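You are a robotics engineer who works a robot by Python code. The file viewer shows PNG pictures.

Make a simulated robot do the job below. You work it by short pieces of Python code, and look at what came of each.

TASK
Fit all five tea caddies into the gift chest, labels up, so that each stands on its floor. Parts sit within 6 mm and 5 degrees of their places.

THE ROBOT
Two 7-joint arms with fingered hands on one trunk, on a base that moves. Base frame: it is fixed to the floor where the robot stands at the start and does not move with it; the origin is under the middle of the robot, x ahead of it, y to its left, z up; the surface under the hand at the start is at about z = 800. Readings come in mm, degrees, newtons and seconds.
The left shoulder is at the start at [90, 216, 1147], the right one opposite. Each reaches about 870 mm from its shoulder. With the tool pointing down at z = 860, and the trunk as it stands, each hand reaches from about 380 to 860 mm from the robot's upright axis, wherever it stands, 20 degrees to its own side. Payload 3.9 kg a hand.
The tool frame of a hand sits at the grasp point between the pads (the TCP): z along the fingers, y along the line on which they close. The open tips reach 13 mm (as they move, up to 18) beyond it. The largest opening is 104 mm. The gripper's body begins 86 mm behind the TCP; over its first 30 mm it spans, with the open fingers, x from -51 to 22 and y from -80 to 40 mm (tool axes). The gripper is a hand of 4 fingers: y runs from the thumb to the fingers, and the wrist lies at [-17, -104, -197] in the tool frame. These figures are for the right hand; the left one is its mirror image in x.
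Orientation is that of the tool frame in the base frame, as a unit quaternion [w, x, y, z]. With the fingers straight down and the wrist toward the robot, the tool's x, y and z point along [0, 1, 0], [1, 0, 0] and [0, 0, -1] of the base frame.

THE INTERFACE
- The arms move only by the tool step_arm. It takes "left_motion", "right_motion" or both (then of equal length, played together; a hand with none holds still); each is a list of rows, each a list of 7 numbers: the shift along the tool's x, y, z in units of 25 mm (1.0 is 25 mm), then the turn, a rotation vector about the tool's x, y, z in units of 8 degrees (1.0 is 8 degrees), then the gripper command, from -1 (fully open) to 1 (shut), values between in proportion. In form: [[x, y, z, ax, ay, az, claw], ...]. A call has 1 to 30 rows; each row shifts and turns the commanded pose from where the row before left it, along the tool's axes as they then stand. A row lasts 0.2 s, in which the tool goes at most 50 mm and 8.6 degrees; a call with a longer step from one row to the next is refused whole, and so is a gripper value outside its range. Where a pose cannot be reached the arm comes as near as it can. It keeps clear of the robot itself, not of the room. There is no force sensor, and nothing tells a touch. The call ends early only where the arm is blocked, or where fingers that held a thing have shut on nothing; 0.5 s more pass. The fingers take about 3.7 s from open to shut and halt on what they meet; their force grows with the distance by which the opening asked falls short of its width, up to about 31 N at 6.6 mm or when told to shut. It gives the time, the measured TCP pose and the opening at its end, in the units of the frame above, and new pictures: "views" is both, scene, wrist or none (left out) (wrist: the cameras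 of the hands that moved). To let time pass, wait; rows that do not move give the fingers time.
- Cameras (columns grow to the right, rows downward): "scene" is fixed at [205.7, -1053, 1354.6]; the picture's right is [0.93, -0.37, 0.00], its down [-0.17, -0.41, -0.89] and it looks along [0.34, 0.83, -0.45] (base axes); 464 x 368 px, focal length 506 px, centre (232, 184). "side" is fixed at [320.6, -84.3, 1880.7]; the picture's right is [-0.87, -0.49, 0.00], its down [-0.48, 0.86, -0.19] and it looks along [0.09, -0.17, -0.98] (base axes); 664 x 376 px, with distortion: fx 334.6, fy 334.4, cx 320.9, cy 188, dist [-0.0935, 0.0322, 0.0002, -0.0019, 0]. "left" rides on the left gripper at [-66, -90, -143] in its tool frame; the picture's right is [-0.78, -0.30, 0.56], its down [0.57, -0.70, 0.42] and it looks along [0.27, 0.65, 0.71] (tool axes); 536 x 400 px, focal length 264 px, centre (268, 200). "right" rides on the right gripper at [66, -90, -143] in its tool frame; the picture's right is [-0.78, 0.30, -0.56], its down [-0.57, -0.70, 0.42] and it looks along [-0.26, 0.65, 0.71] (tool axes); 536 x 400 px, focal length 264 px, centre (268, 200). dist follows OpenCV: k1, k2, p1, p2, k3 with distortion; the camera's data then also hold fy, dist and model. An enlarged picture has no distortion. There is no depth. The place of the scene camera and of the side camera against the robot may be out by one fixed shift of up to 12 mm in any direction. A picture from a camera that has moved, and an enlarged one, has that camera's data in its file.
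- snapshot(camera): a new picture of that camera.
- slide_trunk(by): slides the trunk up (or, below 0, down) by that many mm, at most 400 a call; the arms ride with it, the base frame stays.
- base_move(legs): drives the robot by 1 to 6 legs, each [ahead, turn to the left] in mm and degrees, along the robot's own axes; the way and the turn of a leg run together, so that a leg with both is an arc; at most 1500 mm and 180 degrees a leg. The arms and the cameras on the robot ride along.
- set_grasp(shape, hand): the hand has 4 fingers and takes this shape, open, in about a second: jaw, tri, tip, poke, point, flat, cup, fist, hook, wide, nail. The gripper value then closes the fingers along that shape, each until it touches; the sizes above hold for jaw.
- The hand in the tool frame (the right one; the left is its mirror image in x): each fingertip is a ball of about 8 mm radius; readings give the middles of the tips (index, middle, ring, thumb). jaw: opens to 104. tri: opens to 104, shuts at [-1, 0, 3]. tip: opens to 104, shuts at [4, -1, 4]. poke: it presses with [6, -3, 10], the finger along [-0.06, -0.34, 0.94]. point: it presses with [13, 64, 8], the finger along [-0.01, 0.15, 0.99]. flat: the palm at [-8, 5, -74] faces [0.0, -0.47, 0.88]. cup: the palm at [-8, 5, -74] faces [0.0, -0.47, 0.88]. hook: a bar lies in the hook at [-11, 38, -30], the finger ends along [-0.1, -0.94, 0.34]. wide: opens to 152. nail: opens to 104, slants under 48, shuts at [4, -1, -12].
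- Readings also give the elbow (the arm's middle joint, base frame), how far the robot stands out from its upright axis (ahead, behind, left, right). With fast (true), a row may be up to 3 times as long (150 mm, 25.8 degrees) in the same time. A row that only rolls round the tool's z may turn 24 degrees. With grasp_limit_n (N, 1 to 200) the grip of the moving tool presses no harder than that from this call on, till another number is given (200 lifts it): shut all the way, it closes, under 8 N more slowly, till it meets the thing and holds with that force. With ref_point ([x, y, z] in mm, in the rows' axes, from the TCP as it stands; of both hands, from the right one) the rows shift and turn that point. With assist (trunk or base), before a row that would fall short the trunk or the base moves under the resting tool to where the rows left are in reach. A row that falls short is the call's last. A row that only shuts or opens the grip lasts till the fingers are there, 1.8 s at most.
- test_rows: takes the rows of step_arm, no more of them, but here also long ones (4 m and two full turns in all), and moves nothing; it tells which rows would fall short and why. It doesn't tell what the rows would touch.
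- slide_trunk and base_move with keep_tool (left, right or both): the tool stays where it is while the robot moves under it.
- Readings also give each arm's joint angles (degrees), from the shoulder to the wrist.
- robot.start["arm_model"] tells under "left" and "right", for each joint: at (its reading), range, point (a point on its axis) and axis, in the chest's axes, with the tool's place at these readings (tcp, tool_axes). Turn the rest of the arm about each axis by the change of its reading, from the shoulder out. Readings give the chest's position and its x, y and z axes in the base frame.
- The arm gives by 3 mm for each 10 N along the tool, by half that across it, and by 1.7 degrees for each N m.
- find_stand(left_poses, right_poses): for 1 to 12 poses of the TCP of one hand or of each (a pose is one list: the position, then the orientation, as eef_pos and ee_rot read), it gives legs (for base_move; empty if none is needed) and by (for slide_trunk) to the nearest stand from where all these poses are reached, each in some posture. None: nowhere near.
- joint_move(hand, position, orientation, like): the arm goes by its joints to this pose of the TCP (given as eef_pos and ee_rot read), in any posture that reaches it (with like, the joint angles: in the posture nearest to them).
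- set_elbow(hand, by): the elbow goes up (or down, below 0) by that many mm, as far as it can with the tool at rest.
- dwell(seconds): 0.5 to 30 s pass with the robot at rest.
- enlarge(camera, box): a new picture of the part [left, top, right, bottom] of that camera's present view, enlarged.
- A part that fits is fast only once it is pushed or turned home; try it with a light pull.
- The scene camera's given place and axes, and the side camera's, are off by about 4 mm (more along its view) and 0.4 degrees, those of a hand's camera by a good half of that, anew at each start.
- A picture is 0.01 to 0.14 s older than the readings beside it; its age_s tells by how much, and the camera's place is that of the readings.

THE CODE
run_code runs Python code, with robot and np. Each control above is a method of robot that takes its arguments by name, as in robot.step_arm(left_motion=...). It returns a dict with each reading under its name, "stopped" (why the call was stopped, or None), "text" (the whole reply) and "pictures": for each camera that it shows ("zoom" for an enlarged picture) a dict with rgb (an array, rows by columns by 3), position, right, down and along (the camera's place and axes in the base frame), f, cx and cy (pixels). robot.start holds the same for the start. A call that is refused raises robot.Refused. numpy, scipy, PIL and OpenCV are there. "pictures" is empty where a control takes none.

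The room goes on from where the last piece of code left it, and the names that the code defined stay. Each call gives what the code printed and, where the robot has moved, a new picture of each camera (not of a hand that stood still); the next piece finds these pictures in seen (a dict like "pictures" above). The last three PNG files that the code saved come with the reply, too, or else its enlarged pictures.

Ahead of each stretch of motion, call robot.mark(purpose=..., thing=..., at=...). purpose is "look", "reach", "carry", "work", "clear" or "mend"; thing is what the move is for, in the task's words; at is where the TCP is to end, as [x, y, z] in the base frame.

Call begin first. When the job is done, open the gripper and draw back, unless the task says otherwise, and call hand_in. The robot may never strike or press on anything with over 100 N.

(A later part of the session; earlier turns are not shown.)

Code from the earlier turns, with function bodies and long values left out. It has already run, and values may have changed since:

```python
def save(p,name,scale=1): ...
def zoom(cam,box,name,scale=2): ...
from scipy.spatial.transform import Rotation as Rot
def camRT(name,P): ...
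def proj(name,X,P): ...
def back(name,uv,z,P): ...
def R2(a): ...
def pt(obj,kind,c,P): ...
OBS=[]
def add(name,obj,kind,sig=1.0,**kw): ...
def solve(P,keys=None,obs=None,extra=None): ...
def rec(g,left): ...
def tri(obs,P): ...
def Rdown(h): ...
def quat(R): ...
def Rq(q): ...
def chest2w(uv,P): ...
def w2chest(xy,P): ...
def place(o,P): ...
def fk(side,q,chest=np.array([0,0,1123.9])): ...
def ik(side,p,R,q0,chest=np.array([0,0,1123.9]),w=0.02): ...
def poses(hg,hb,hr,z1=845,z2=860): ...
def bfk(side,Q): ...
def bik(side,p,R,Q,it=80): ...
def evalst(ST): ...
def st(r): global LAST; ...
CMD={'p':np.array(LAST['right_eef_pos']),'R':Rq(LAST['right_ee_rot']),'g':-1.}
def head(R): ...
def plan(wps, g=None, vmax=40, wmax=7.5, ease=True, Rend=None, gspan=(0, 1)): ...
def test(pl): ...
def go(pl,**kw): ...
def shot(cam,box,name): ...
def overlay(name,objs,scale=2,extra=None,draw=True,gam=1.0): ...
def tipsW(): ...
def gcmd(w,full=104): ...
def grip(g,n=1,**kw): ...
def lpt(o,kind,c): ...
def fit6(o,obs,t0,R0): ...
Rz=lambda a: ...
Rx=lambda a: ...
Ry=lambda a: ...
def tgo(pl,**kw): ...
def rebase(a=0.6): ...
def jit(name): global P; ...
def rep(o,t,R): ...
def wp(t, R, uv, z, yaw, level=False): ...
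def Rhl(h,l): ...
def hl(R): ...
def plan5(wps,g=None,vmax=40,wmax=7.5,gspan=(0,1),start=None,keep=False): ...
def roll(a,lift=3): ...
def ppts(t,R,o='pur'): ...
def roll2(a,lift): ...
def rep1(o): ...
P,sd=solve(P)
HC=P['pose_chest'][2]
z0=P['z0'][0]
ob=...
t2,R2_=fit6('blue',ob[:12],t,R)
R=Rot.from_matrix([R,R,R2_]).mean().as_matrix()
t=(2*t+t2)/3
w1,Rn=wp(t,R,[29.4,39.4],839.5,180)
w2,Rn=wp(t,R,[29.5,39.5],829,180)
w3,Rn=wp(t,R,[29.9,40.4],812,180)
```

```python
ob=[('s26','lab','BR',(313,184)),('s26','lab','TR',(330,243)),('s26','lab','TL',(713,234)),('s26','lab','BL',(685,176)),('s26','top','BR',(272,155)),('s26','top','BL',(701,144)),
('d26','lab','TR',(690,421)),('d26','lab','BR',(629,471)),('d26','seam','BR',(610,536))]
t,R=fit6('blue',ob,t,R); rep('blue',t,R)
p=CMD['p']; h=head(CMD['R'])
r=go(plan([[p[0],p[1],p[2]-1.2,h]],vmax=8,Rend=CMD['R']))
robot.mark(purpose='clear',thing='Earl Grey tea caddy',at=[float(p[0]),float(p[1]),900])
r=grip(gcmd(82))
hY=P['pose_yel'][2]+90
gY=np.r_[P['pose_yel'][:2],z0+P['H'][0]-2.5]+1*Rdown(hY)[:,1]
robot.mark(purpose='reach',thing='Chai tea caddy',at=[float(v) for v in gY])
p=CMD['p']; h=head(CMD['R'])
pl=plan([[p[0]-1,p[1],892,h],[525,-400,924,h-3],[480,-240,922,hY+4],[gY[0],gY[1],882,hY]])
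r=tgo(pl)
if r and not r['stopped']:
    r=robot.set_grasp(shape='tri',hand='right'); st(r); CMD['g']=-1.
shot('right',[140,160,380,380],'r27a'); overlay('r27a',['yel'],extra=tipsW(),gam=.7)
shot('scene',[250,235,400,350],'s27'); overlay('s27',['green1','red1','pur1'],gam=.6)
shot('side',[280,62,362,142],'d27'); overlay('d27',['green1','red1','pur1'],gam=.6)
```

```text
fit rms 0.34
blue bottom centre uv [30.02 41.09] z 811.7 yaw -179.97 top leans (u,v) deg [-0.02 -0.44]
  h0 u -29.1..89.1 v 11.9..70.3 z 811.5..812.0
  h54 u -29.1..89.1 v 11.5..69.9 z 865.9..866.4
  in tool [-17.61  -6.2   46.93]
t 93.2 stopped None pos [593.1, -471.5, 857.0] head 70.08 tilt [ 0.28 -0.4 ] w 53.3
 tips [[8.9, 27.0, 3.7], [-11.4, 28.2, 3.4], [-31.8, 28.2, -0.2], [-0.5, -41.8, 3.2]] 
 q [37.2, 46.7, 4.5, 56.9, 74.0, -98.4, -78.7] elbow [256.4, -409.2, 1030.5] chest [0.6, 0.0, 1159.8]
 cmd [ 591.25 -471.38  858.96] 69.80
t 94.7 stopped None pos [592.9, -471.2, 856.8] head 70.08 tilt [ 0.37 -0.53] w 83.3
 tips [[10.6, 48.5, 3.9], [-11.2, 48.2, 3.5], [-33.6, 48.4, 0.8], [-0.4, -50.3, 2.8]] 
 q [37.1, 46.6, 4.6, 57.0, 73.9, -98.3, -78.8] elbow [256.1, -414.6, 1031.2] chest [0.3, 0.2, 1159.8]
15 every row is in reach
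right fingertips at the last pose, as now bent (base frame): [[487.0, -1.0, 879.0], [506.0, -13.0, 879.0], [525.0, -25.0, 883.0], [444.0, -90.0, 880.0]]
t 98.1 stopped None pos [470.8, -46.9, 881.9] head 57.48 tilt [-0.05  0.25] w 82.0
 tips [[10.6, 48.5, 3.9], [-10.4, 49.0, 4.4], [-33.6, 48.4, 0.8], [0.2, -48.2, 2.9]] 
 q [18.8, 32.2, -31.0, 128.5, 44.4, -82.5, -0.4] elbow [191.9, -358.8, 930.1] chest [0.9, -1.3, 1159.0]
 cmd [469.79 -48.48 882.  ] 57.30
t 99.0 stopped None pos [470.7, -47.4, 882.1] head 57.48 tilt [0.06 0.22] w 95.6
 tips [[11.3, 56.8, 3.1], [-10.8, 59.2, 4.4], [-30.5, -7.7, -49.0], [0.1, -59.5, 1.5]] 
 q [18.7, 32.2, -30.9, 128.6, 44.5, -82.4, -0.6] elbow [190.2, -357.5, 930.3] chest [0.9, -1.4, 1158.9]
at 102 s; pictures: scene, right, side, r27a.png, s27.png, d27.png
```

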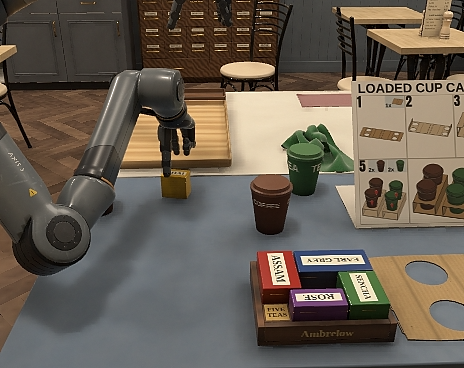

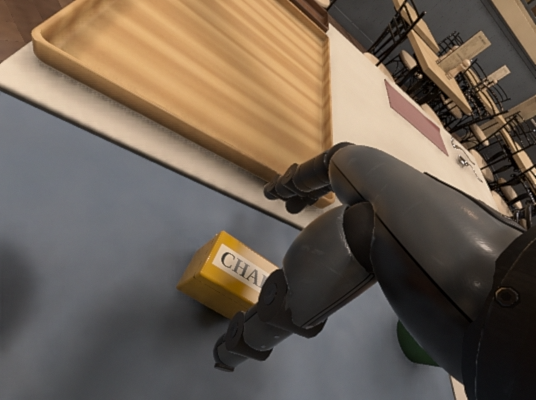

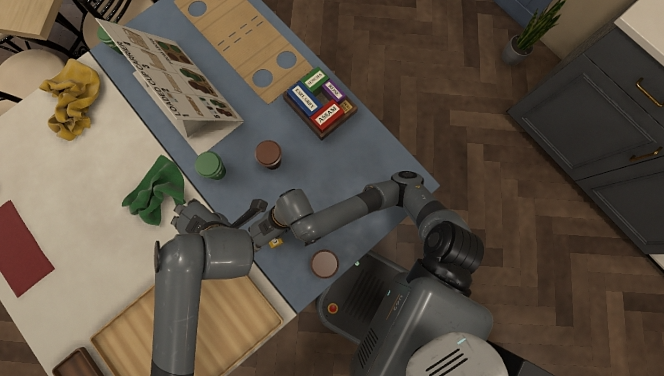

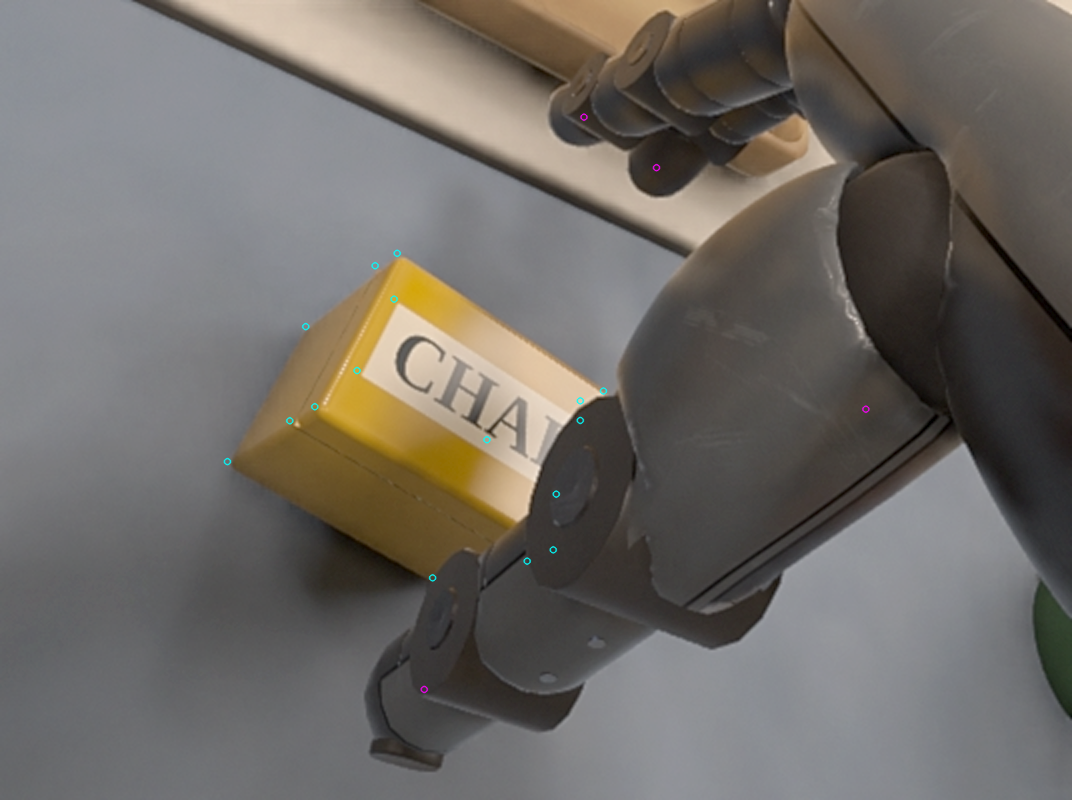

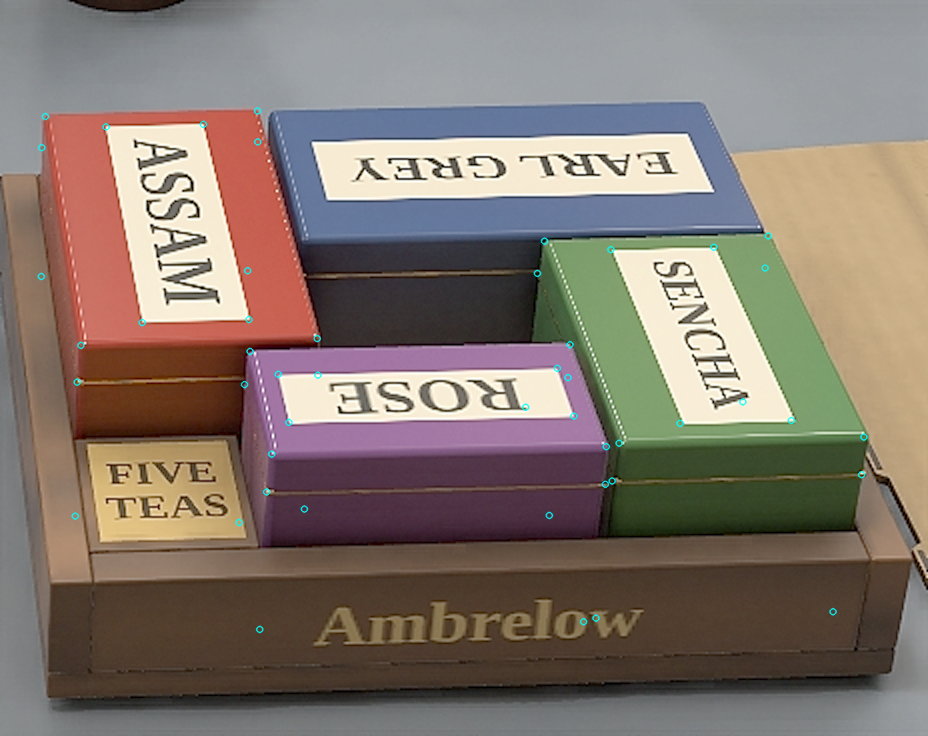

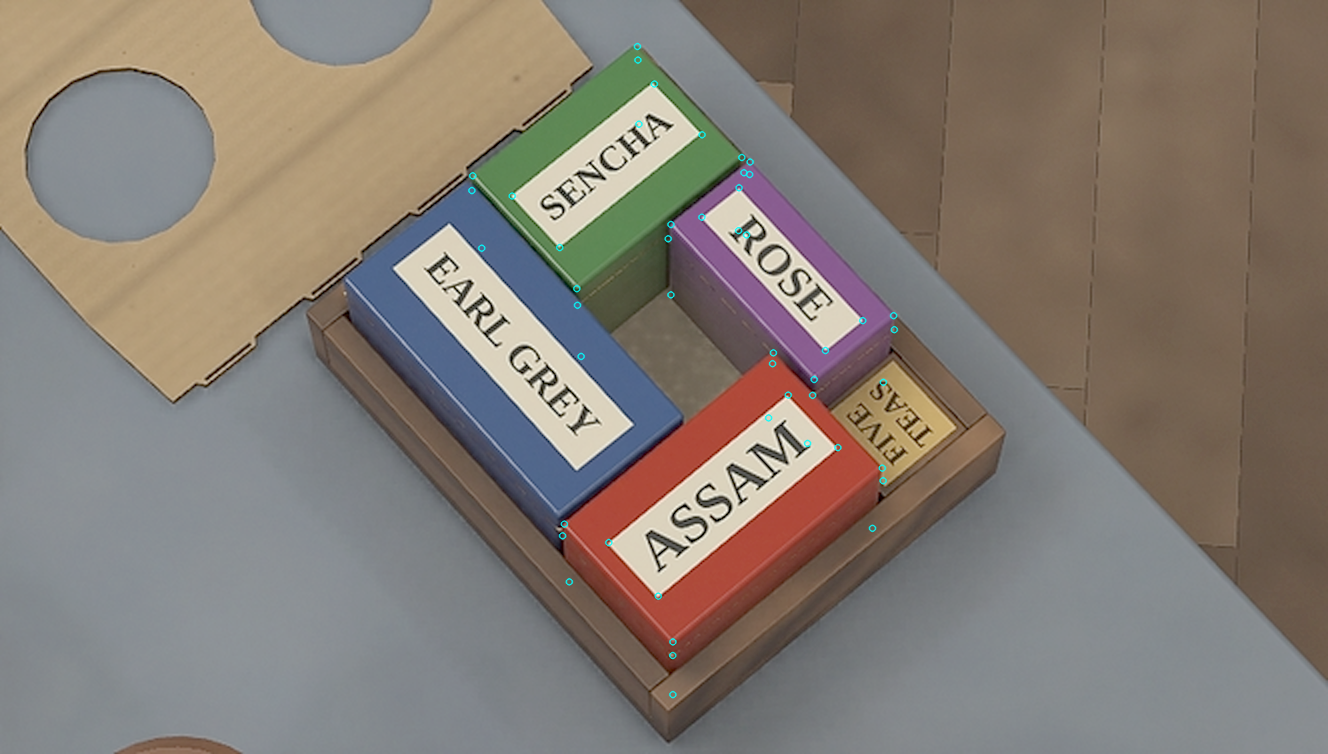

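```python
P['pose_blue1']=np.r_[chest2w([30,40.5],P),HC+180]
add('s27','blue1','lab',BR=(311,141),BL=(686,133),TL=(714,192),TR=(328,200)); add('s27','blue1','top',2,BR=(270,111),BL=(703,102))
add('d27','blue1','lab',TL=(449,224),BL=(392,267),BR=(577,471),TR=(635,424)); add('d27','blue1','seam',BR=(559,531),BL=(344,293))
P,_=solve(P,['pose_blue1'],[o for o in OBS if o[1]=='blue1']); rep1('blue1')
ob=[('r27a','lab','TL',(398,304)),('r27a','lab','BL',(362,376)),('r27a','seam','BL',(296,425)),('r27a','bot','BL',(231,464)),('r27a','top','TL',(400,256)),('r27a','bot','TL',(307,328))]
t,R=fit6('yel',ob,np.r_[P['pose_yel'][:2],z0],Rz(P['pose_yel'][2])); print(t,P['pose_yel'])
rebase(0.9)
gY[2]=z0+P['H'][0]-2.5
r=go(plan([[*gY,hY]],vmax=6,g=gcmd(60)))
r=grip(1,grasp_limit_n=16)
shot('right',[160,160,360,340],'r28a'); overlay('r28a',['yel'],extra=tipsW(),gam=.7)
shot('scene',[138,135,216,200],'s28'); overlay('s28',['yel'],extra=tipsW(),gam=.6)
```

```text
rms 0.5683000237143675 max 1.1816897295324225
blue bottom centre uv [29.76 39.81] z 810.8 yaw 179.90 top leans (u,v) deg [0. 0.]
  h0 u -29.4..88.9 v 10.5..69.1 z 810.8..810.8
  h54 u -29.4..88.9 v 10.5..69.1 z 865.3..865.3
  in tool [-348.35 -295.4    69.76]
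fit rms 0.18
[470.5  -49.06 798.11] [469.25 -49.32 -32.7 ]
t 105.7 stopped None pos [469.8, -47.9, 852.4] head 57.48 tilt [0.06 0.22] w 58.2
 tips [[9.9, 36.6, 4.1], [-11.2, 36.0, 3.7], [-29.9, -7.1, -54.5], [-0.3, -36.0, 3.0]] 
 q [16.1, 32.4, -32.7, 126.7, 42.4, -78.5, -2.5] elbow [178.6, -358.4, 922.2] chest [0.9, -1.4, 1158.9]
 cmd [469.79 -48.48 851.77] 57.30
t 107.4 stopped None pos [469.8, -47.8, 852.4] head 57.48 tilt [0.06 0.22] w 32.7
 tips [[9.4, 22.6, 4.0], [-11.1, 23.2, 3.9], [-29.6, -6.7, -58.4], [0.3, -26.4, 2.8]] 
 q [16.1, 32.4, -32.7, 126.7, 42.4, -78.5, -2.5] elbow [178.6, -358.4, 922.2] chest [0.9, -1.3, 1158.9]
at 107 s; pictures: scene, right, side, r28a.png, s28.png
```

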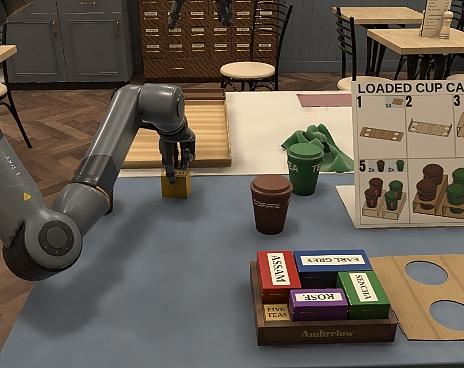

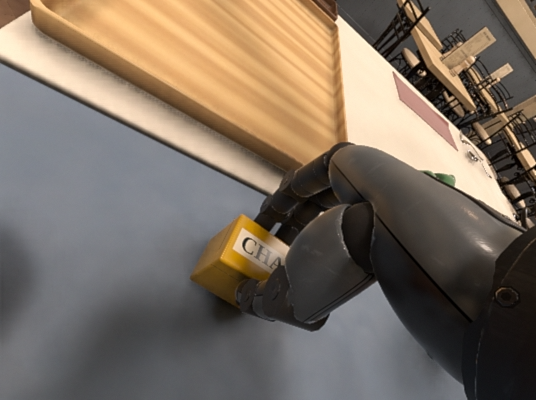

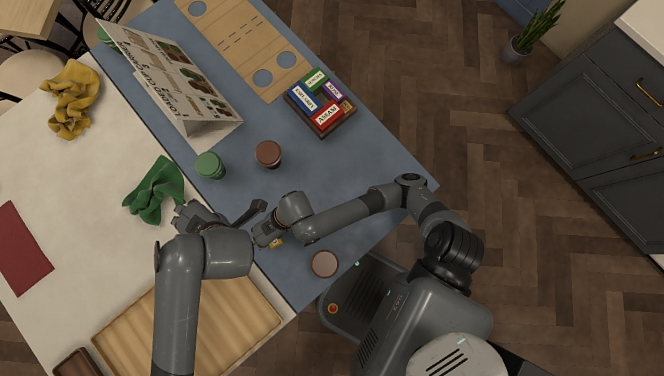

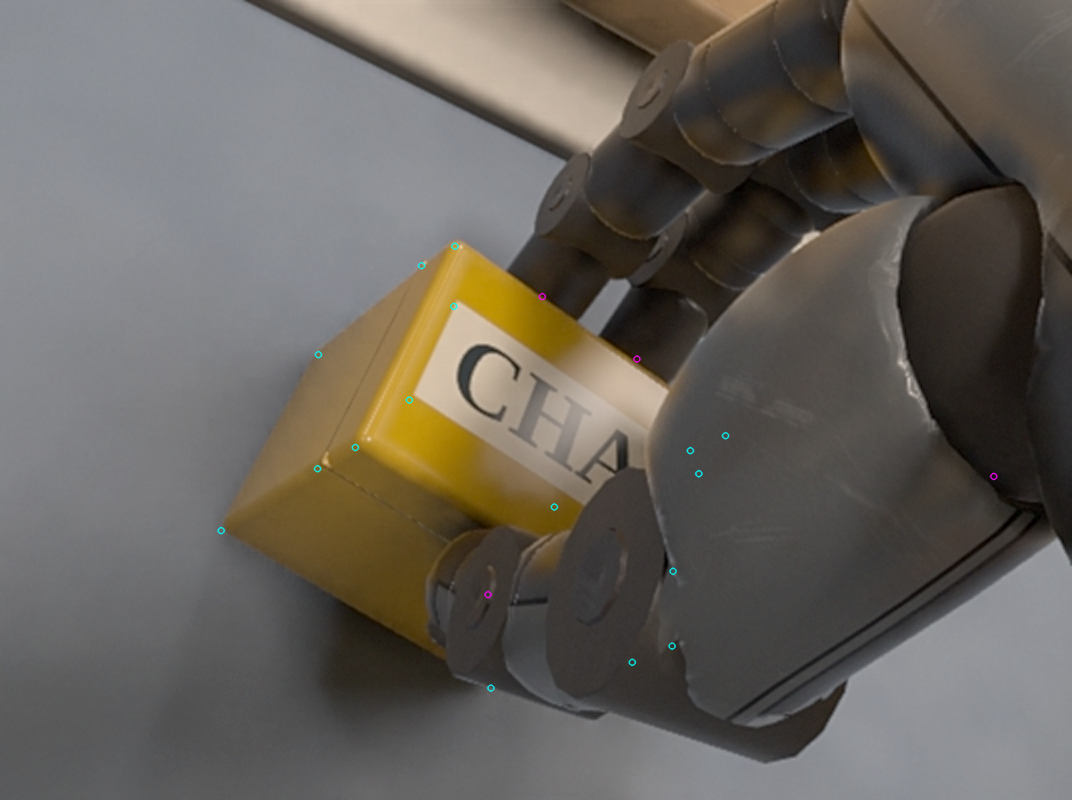

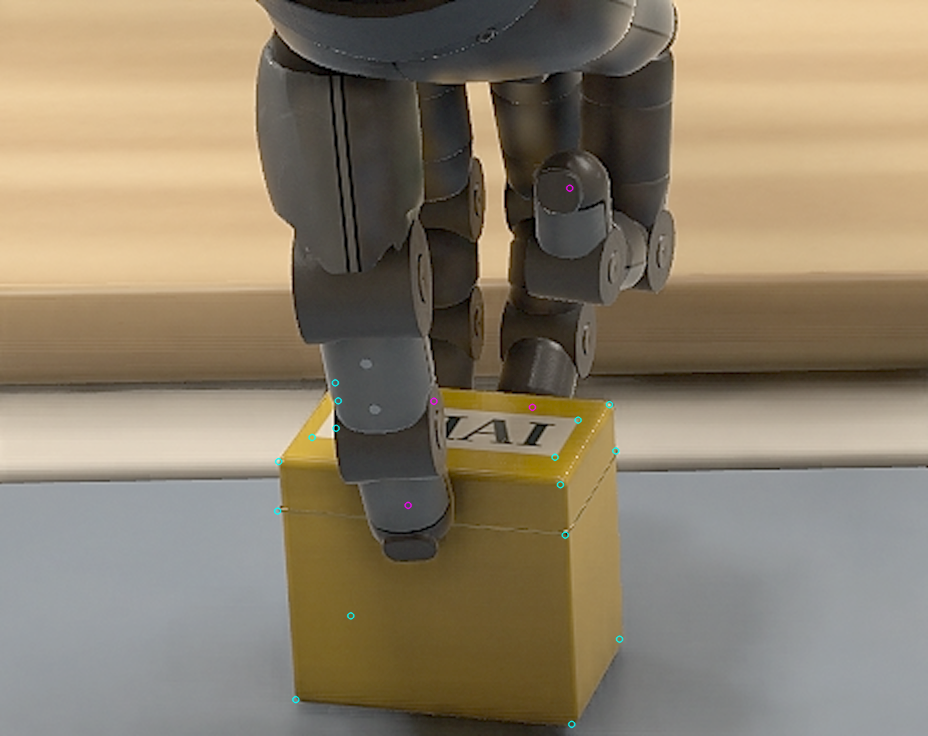

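```python
xyY=chest2w([0,-10.5+1],P)
robot.mark(purpose='carry',thing='Chai tea caddy',at=[float(xyY[0]),float(xyY[1]),882])
r=go(plan([[gY[0],gY[1]-2,867,hY]],vmax=15))
shot('right',[160,160,360,340],'r29a'); overlay('r29a',[],gam=.7)
```

```text
t 108.4 stopped None pos [471.8, -50.9, 867.2] head 57.48 tilt [-0.01  0.36] w 32.2
 tips [[9.4, 22.6, 4.0], [-11.1, 23.2, 3.9], [-30.1, -5.1, -64.1], [0.3, -26.4, 2.8]] 
 q [17.2, 32.8, -31.4, 127.9, 43.9, -80.4, -1.7] elbow [182.1, -359.6, 925.2] chest [0.9, -1.4, 1158.9]
 cmd [469.79 -50.48 867.  ] 57.30
at 108 s; pictures: scene, right, side, r29a.png
```

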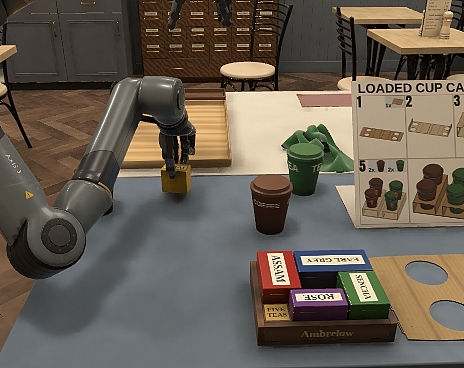

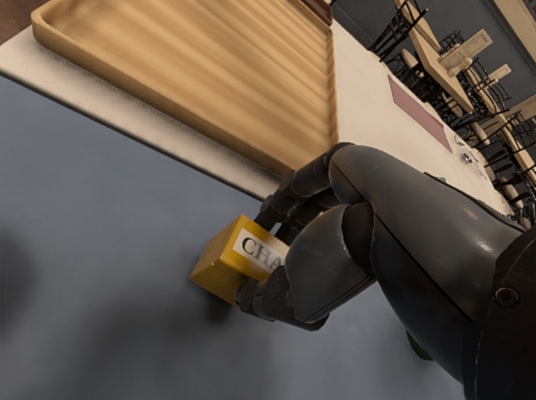

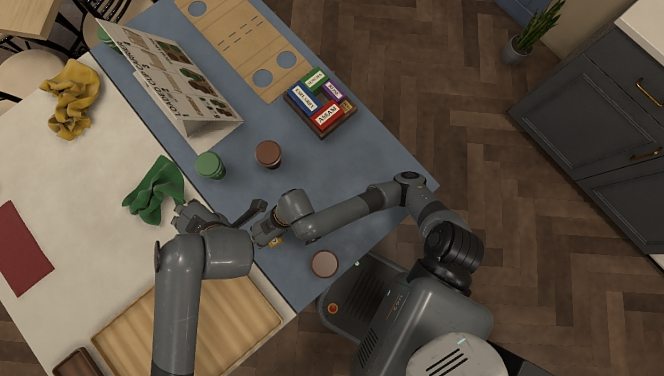

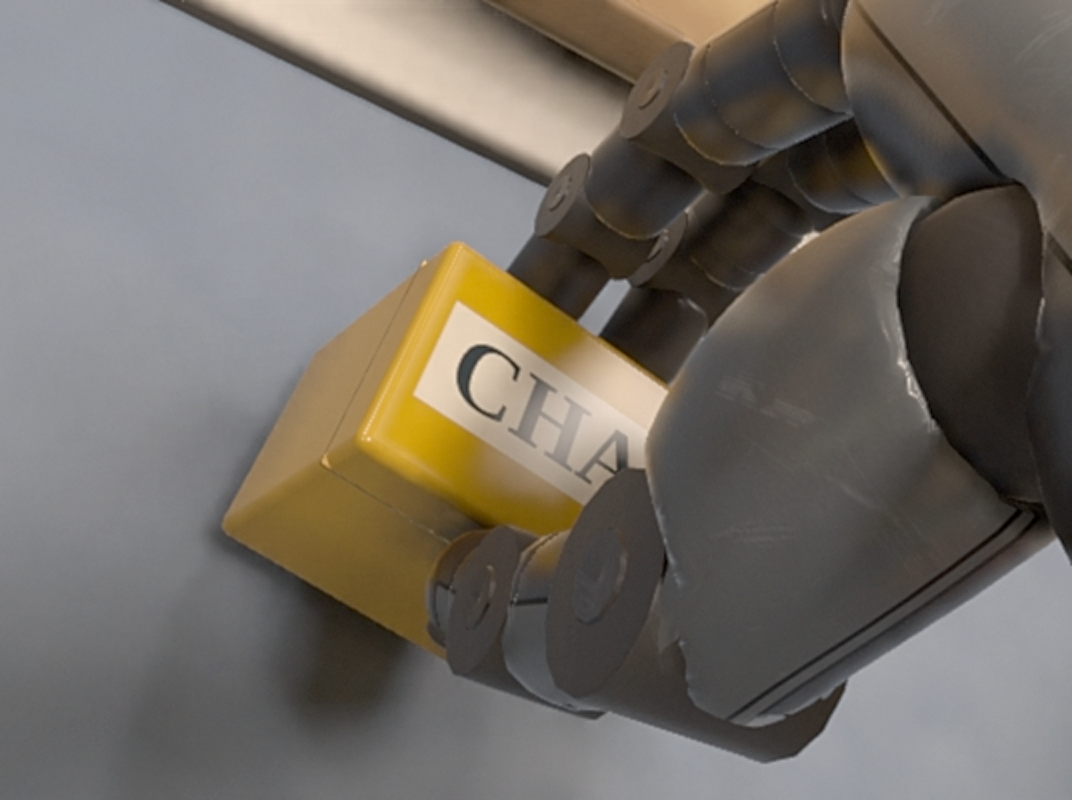

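```python
pl=plan([[470,-130,895,hY+2],[478,-290,928,hY+6],[535,-470,933,HC+89],[xyY[0],xyY[1],925,HC+90]],vmax=32)
r=tgo(pl)
shot('right',[90,130,390,400],'r30a'); overlay('r30a',['green1','red1','pur1','blue1'],gam=.7)
shot('scene',[260,215,390,325],'s30'); overlay('s30',[],gam=.6)
shot('side',[280,62,355,135],'d30'); overlay('d30',[],gam=.6)
```

```text
18 every row is in reach
right fingertips at the last pose, as now bent (base frame): [[560.0, -495.0, 922.0], [579.0, -502.0, 922.0], [587.0, -535.0, 990.0], [551.0, -545.0, 923.0]]
t 112.5 stopped None pos [559.1, -519.6, 925.6] head 70.19 tilt [0. 0.] w 32.2
 tips [[9.4, 22.6, 4.0], [-11.1, 23.2, 3.9], [-30.1, -5.1, -64.1], [0.3, -26.4, 2.8]] 
 q [37.4, 57.7, 3.1, 57.8, 84.6, -103.9, -77.6] elbow [239.6, -447.0, 1070.8] chest [1.0, -1.6, 1159.2]
 cmd [ 560.91 -519.69  925.  ] 70.07
at 112 s; pictures: scene, right, side, r30a.png, s30.png, d30.png
```

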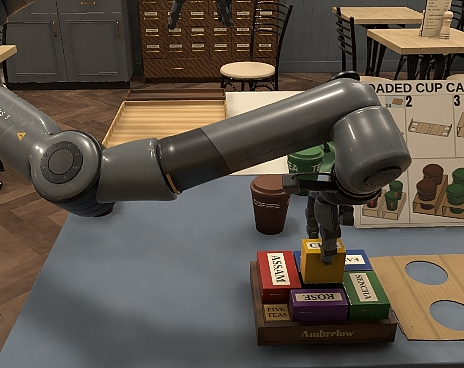

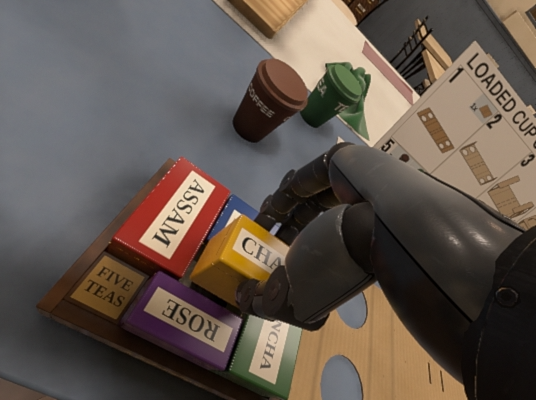

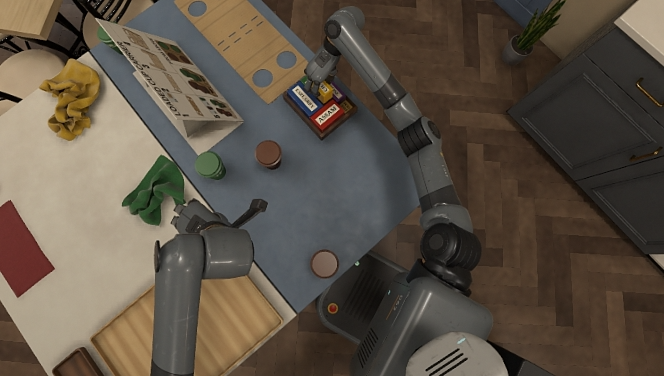

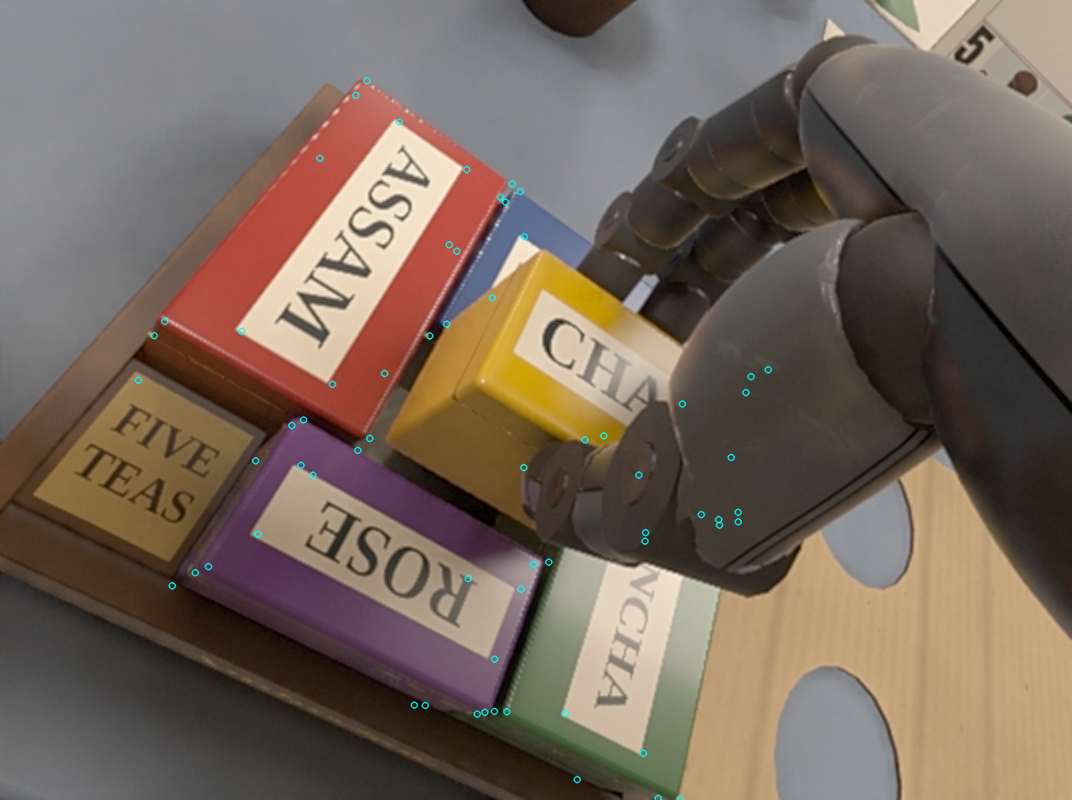

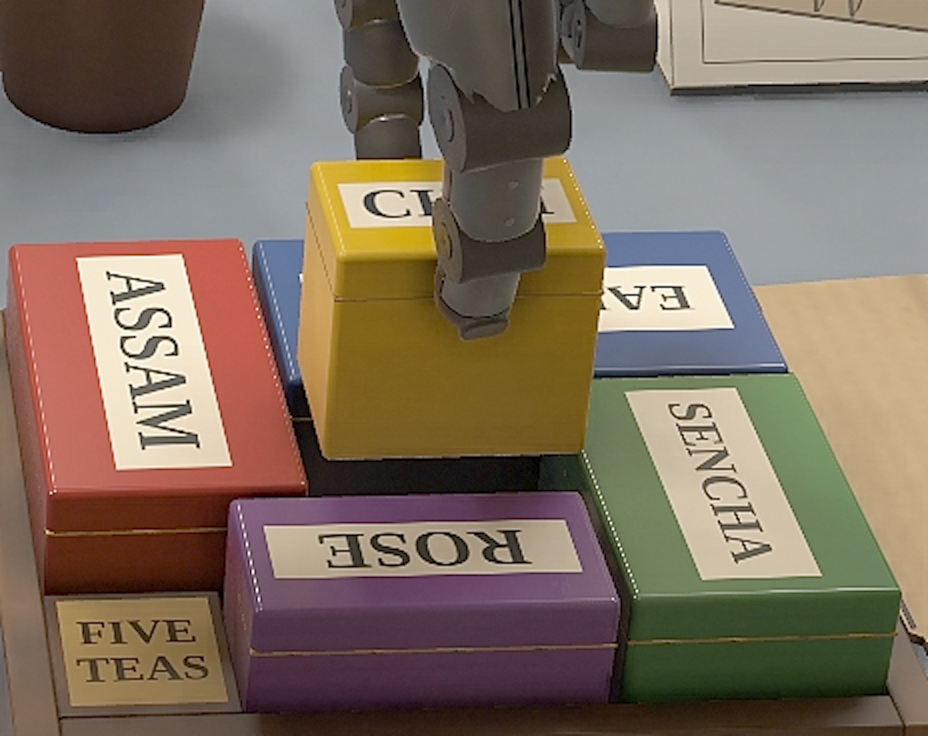

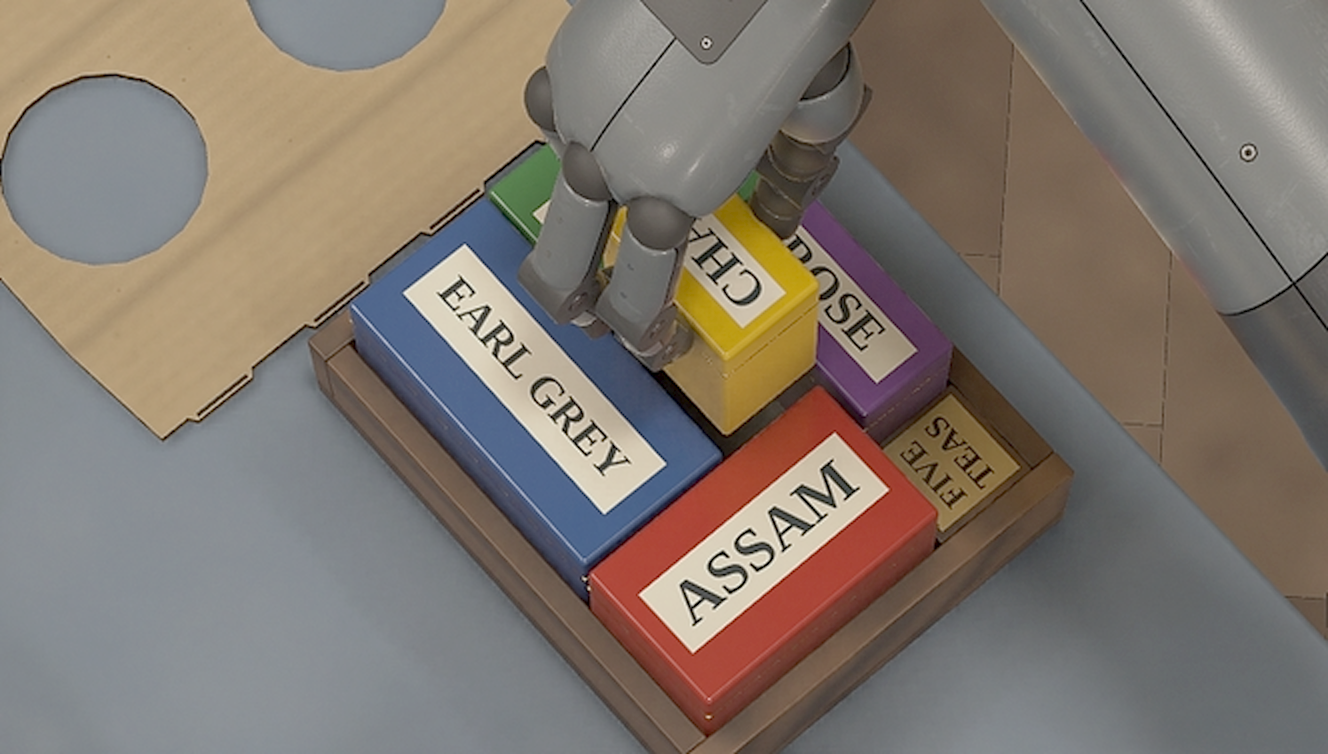

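```python
add('r30a','red1','lab',BL=(395,121),TL=(463,167),TR=(329,383),BR=(236,330)); add('r30a','pur1','lab',BR=(295,465),TR=(252,536),TL=(492,659),BL=(518,588)); add('r30a','green1','lab',BR=(563,713),TR=(640,753)); jit('r30a')
ob=[('s30','lab','TL',(338,184)),('s30','lab','BL',(351,227)),('s30','lab','BR',(576,221)),('s30','lab','TR',(558,178)),('s30','seam','BL',(334,301)),('s30','seam','BR',(604,291)),('s30','bot','BL',(326,460)),('s30','bot','BR',(583,451)),('s30','top','TL',(311,162)),
('d30','lab','TL',(742,329)),('d30','lab','BL',(786,292)),('d30','seam','TL',(725,376)),('d30','bot','TL',(726,436)),('d30','bot','BL',(816,364)),
('r30a','lab','TL',(543,290)),('r30a','lab','BL',(514,352)),('r30a','seam','BL',(455,397)),('r30a','bot','BL',(386,440)),('r30a','top','TL',(542,249))]
t,R=fit6('yel',ob,np.array([560,-520,873.]),Rz(HC)); rep('yel',t,R)
t2,R2_=fit6('yel',ob[:14],t,R); rep('yel',t2,R2_)
```

```text
rms 0.700285924280209 max 1.6935818505480287
jit_466.5_1069.4 [ 1.02  0.11 -0.29  0.01 -0.03 -0.08]
fit rms 0.44
yel bottom centre uv [  0.83 -10.34] z 872.7 yaw 0.05 top leans (u,v) deg [-0.28  0.59]
  h0 u -28.5..30.2 v -29.7..9.0 z 872.3..873.0
  h54 u -28.8..29.9 v -29.1..9.6 z 926.8..927.5
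  in tool [-2.56 -0.31 52.95]
fit rms 0.43
yel bottom centre uv [  0.88 -10.31] z 872.7 yaw 0.08 top leans (u,v) deg [-0.27  0.58]
  h0 u -28.5..30.2 v -29.7..9.0 z 872.3..873.0
  h54 u -28.7..30.0 v -29.1..9.6 z 926.8..927.5
  in tool [-2.61 -0.28 52.93]
at 112 s; pictures: none, as the robot has not moved
```

```python
w1,Rn=wp(t,R,[0.1,-10.5],868,0,True); w2,Rn=wp(t,R,[0,-10.6],829.5,0,True)
r=tgo(plan([w1,w2],vmax=8,Rend=Rn))
shot('right',[160,160,360,360],'r31a'); overlay('r31a',['green1','red1','pur1','blue1'],gam=.6)
shot('scene',[275,235,375,325],'s31'); overlay('s31',['green1','red1','pur1','blue1'],gam=.6)
shot('side',[280,62,355,135],'d31'); overlay('d31',[],gam=.6)
```

```text
8 every row is in reach
right fingertips at the last pose, as now bent (base frame): [[559.0, -496.0, 879.0], [578.0, -503.0, 879.0], [586.0, -536.0, 946.0], [551.0, -545.0, 879.0]]
t 114.4 stopped None pos [560.8, -520.5, 880.8] head 69.96 tilt [-0.13  0.6 ] w 32.4
 tips [[9.4, 22.6, 4.0], [-11.1, 23.2, 3.9], [-29.5, -4.6, -65.0], [0.9, -27.4, 2.7]] 
 q [36.1, 55.4, 2.1, 54.0, 83.3, -100.6, -81.7] elbow [244.1, -443.3, 1057.3] chest [1.1, -1.6, 1159.2]
 cmd [ 560.1  -520.25  881.86] 70.01
at 114 s; pictures: scene, right, side, r31a.png, s31.png, d31.png
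```

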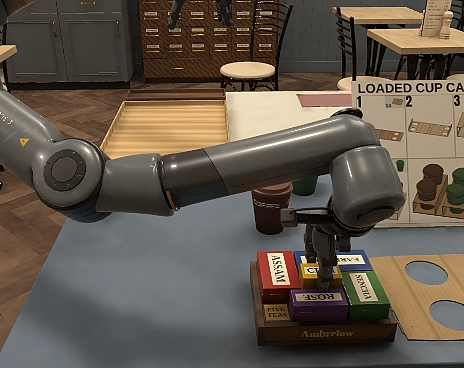

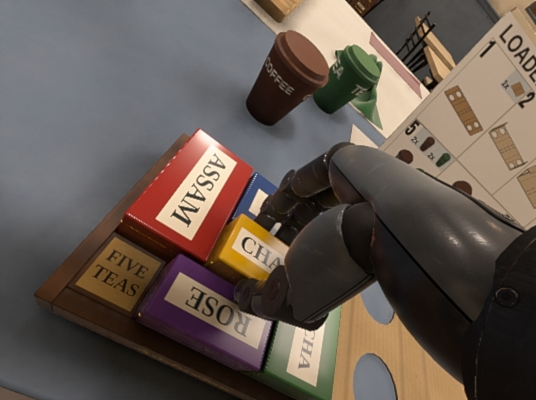

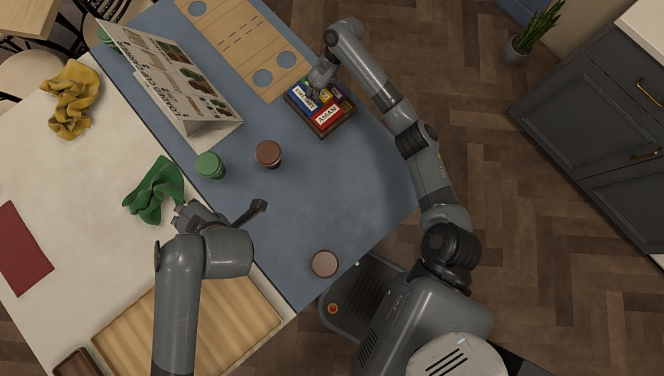

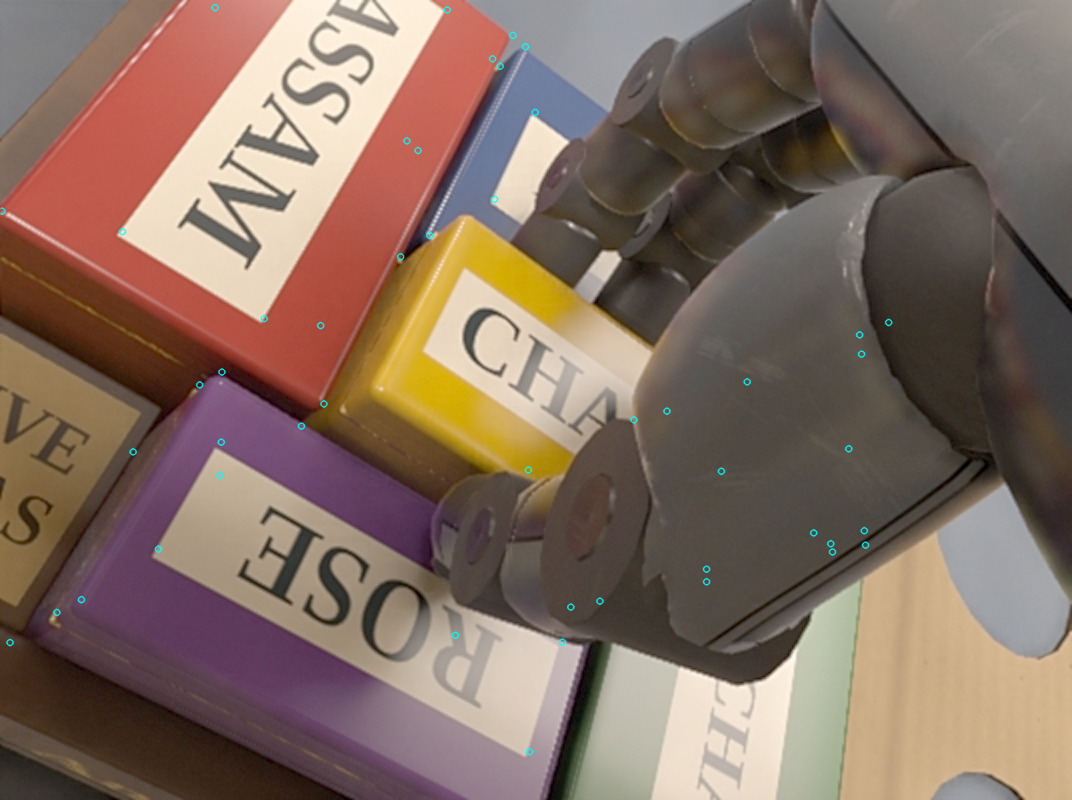

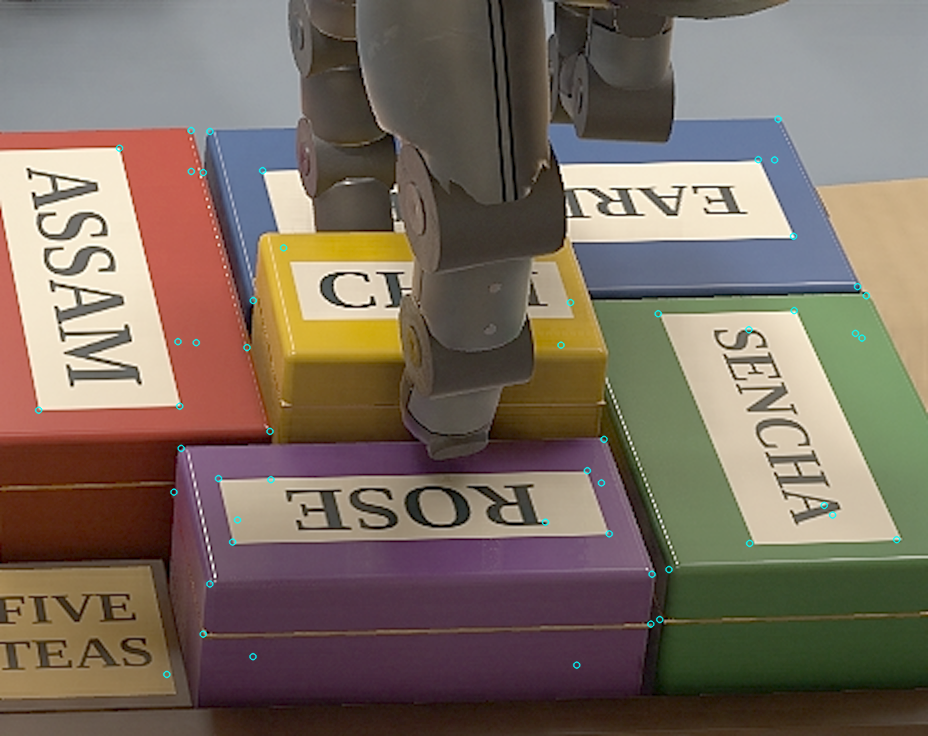

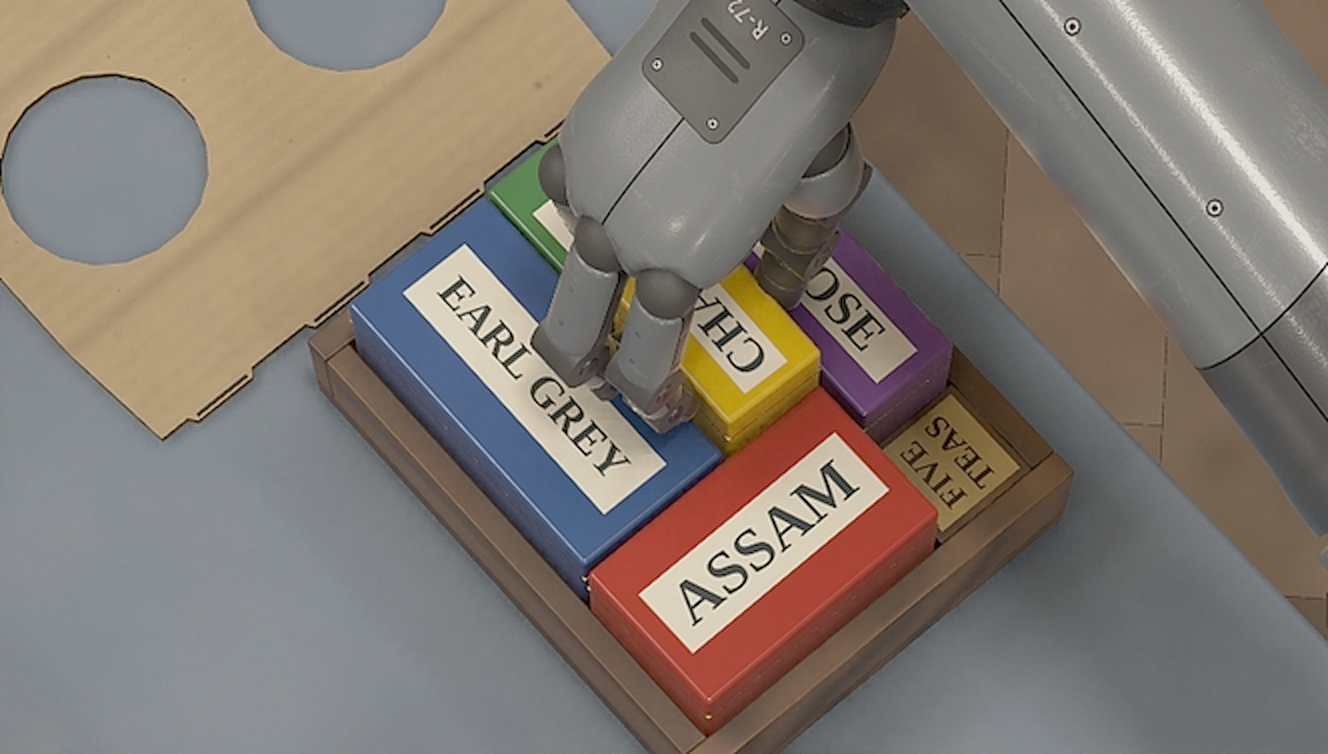

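```python
robot.mark(purpose='clear',thing='Chai tea caddy',at=[470,-480,1010])
r=grip(gcmd(50))
shot('scene',[275,235,375,325],'s32'); overlay('s32',['green1','red1','pur1','blue1'],gam=.6)
```

```text
t 115.8 stopped None pos [559.9, -520.5, 883.0] head 69.96 tilt [-0.13  0.6 ] w 49.7
 tips [[9.9, 32.3, 4.2], [-11.8, 32.4, 5.0], [-30.0, -6.8, -55.3], [-0.4, -34.1, 3.5]] 
 q [36.1, 55.5, 2.1, 54.1, 83.4, -100.7, -81.6] elbow [240.4, -443.4, 1056.7] chest [0.9, -1.5, 1159.2]
at 116 s; pictures: scene, right, side, s32.png
```

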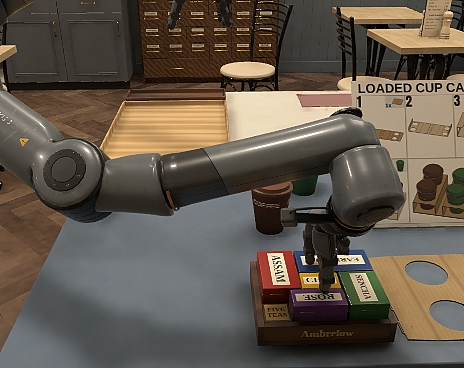

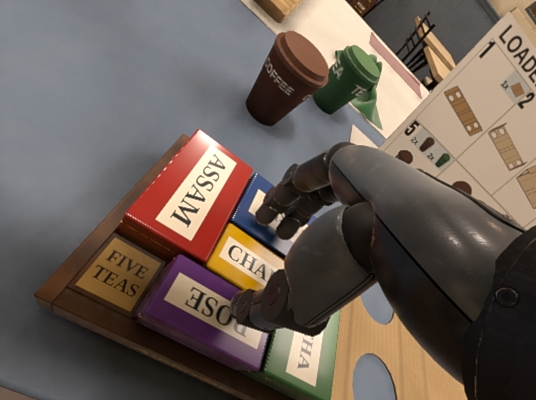

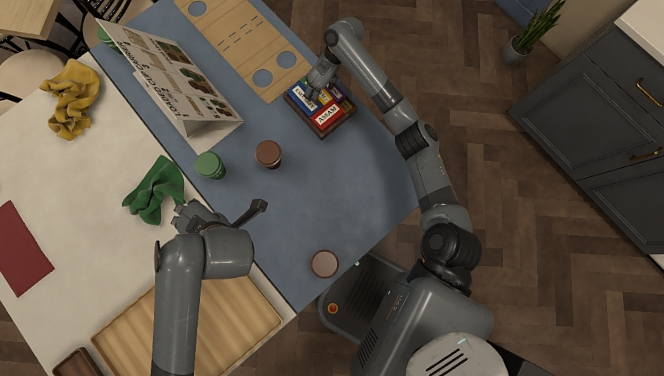

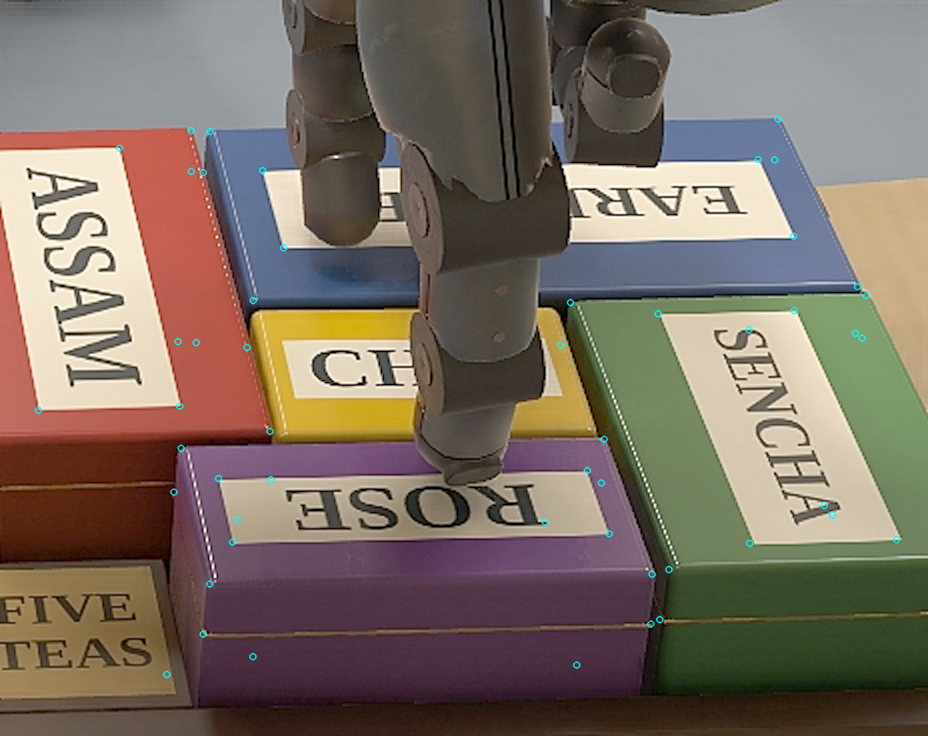

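```python
robot.mark(purpose='clear',thing='gift chest',at=[420,-470,1010])
p=CMD['p']; h=head(CMD['R'])
r=tgo(plan([[p[0]-8,p[1]+3,925,h-2],[420,-470,1010,30]],g=-1.,vmax=28))
shot('scene',[245,235,405,355],'s33'); overlay('s33',['chest'],gam=.7)
shot('side',[280,62,362,142],'d33'); overlay('d33',['green1','red1','pur1','blue1'],gam=.7)
```

```text
10 every row is in reach
right fingertips at the last pose, as now bent (base frame): [[443.0, -445.0, 1007.0], [453.0, -464.0, 1007.0], [428.0, -500.0, 1066.0], [390.0, -487.0, 1008.0]]
t 118.2 stopped None pos [419.3, -471.3, 1010.8] head 29.90 tilt [ 0.2  -0.11] w 96.4
 tips [[11.5, 57.1, 2.9], [-11.3, 58.7, 3.5], [-29.6, -6.6, -53.6], [0.1, -60.3, 1.5]] 
 q [-7.4, 53.0, 41.1, 120.7, 82.5, -97.8, -19.7] elbow [62.6, -467.7, 1002.4] chest [0.7, -1.5, 1159.2]
 cmd [ 420. -470. 1010.] 30.00
at 120 s; pictures: scene, right, side, s33.png, d33.png
```

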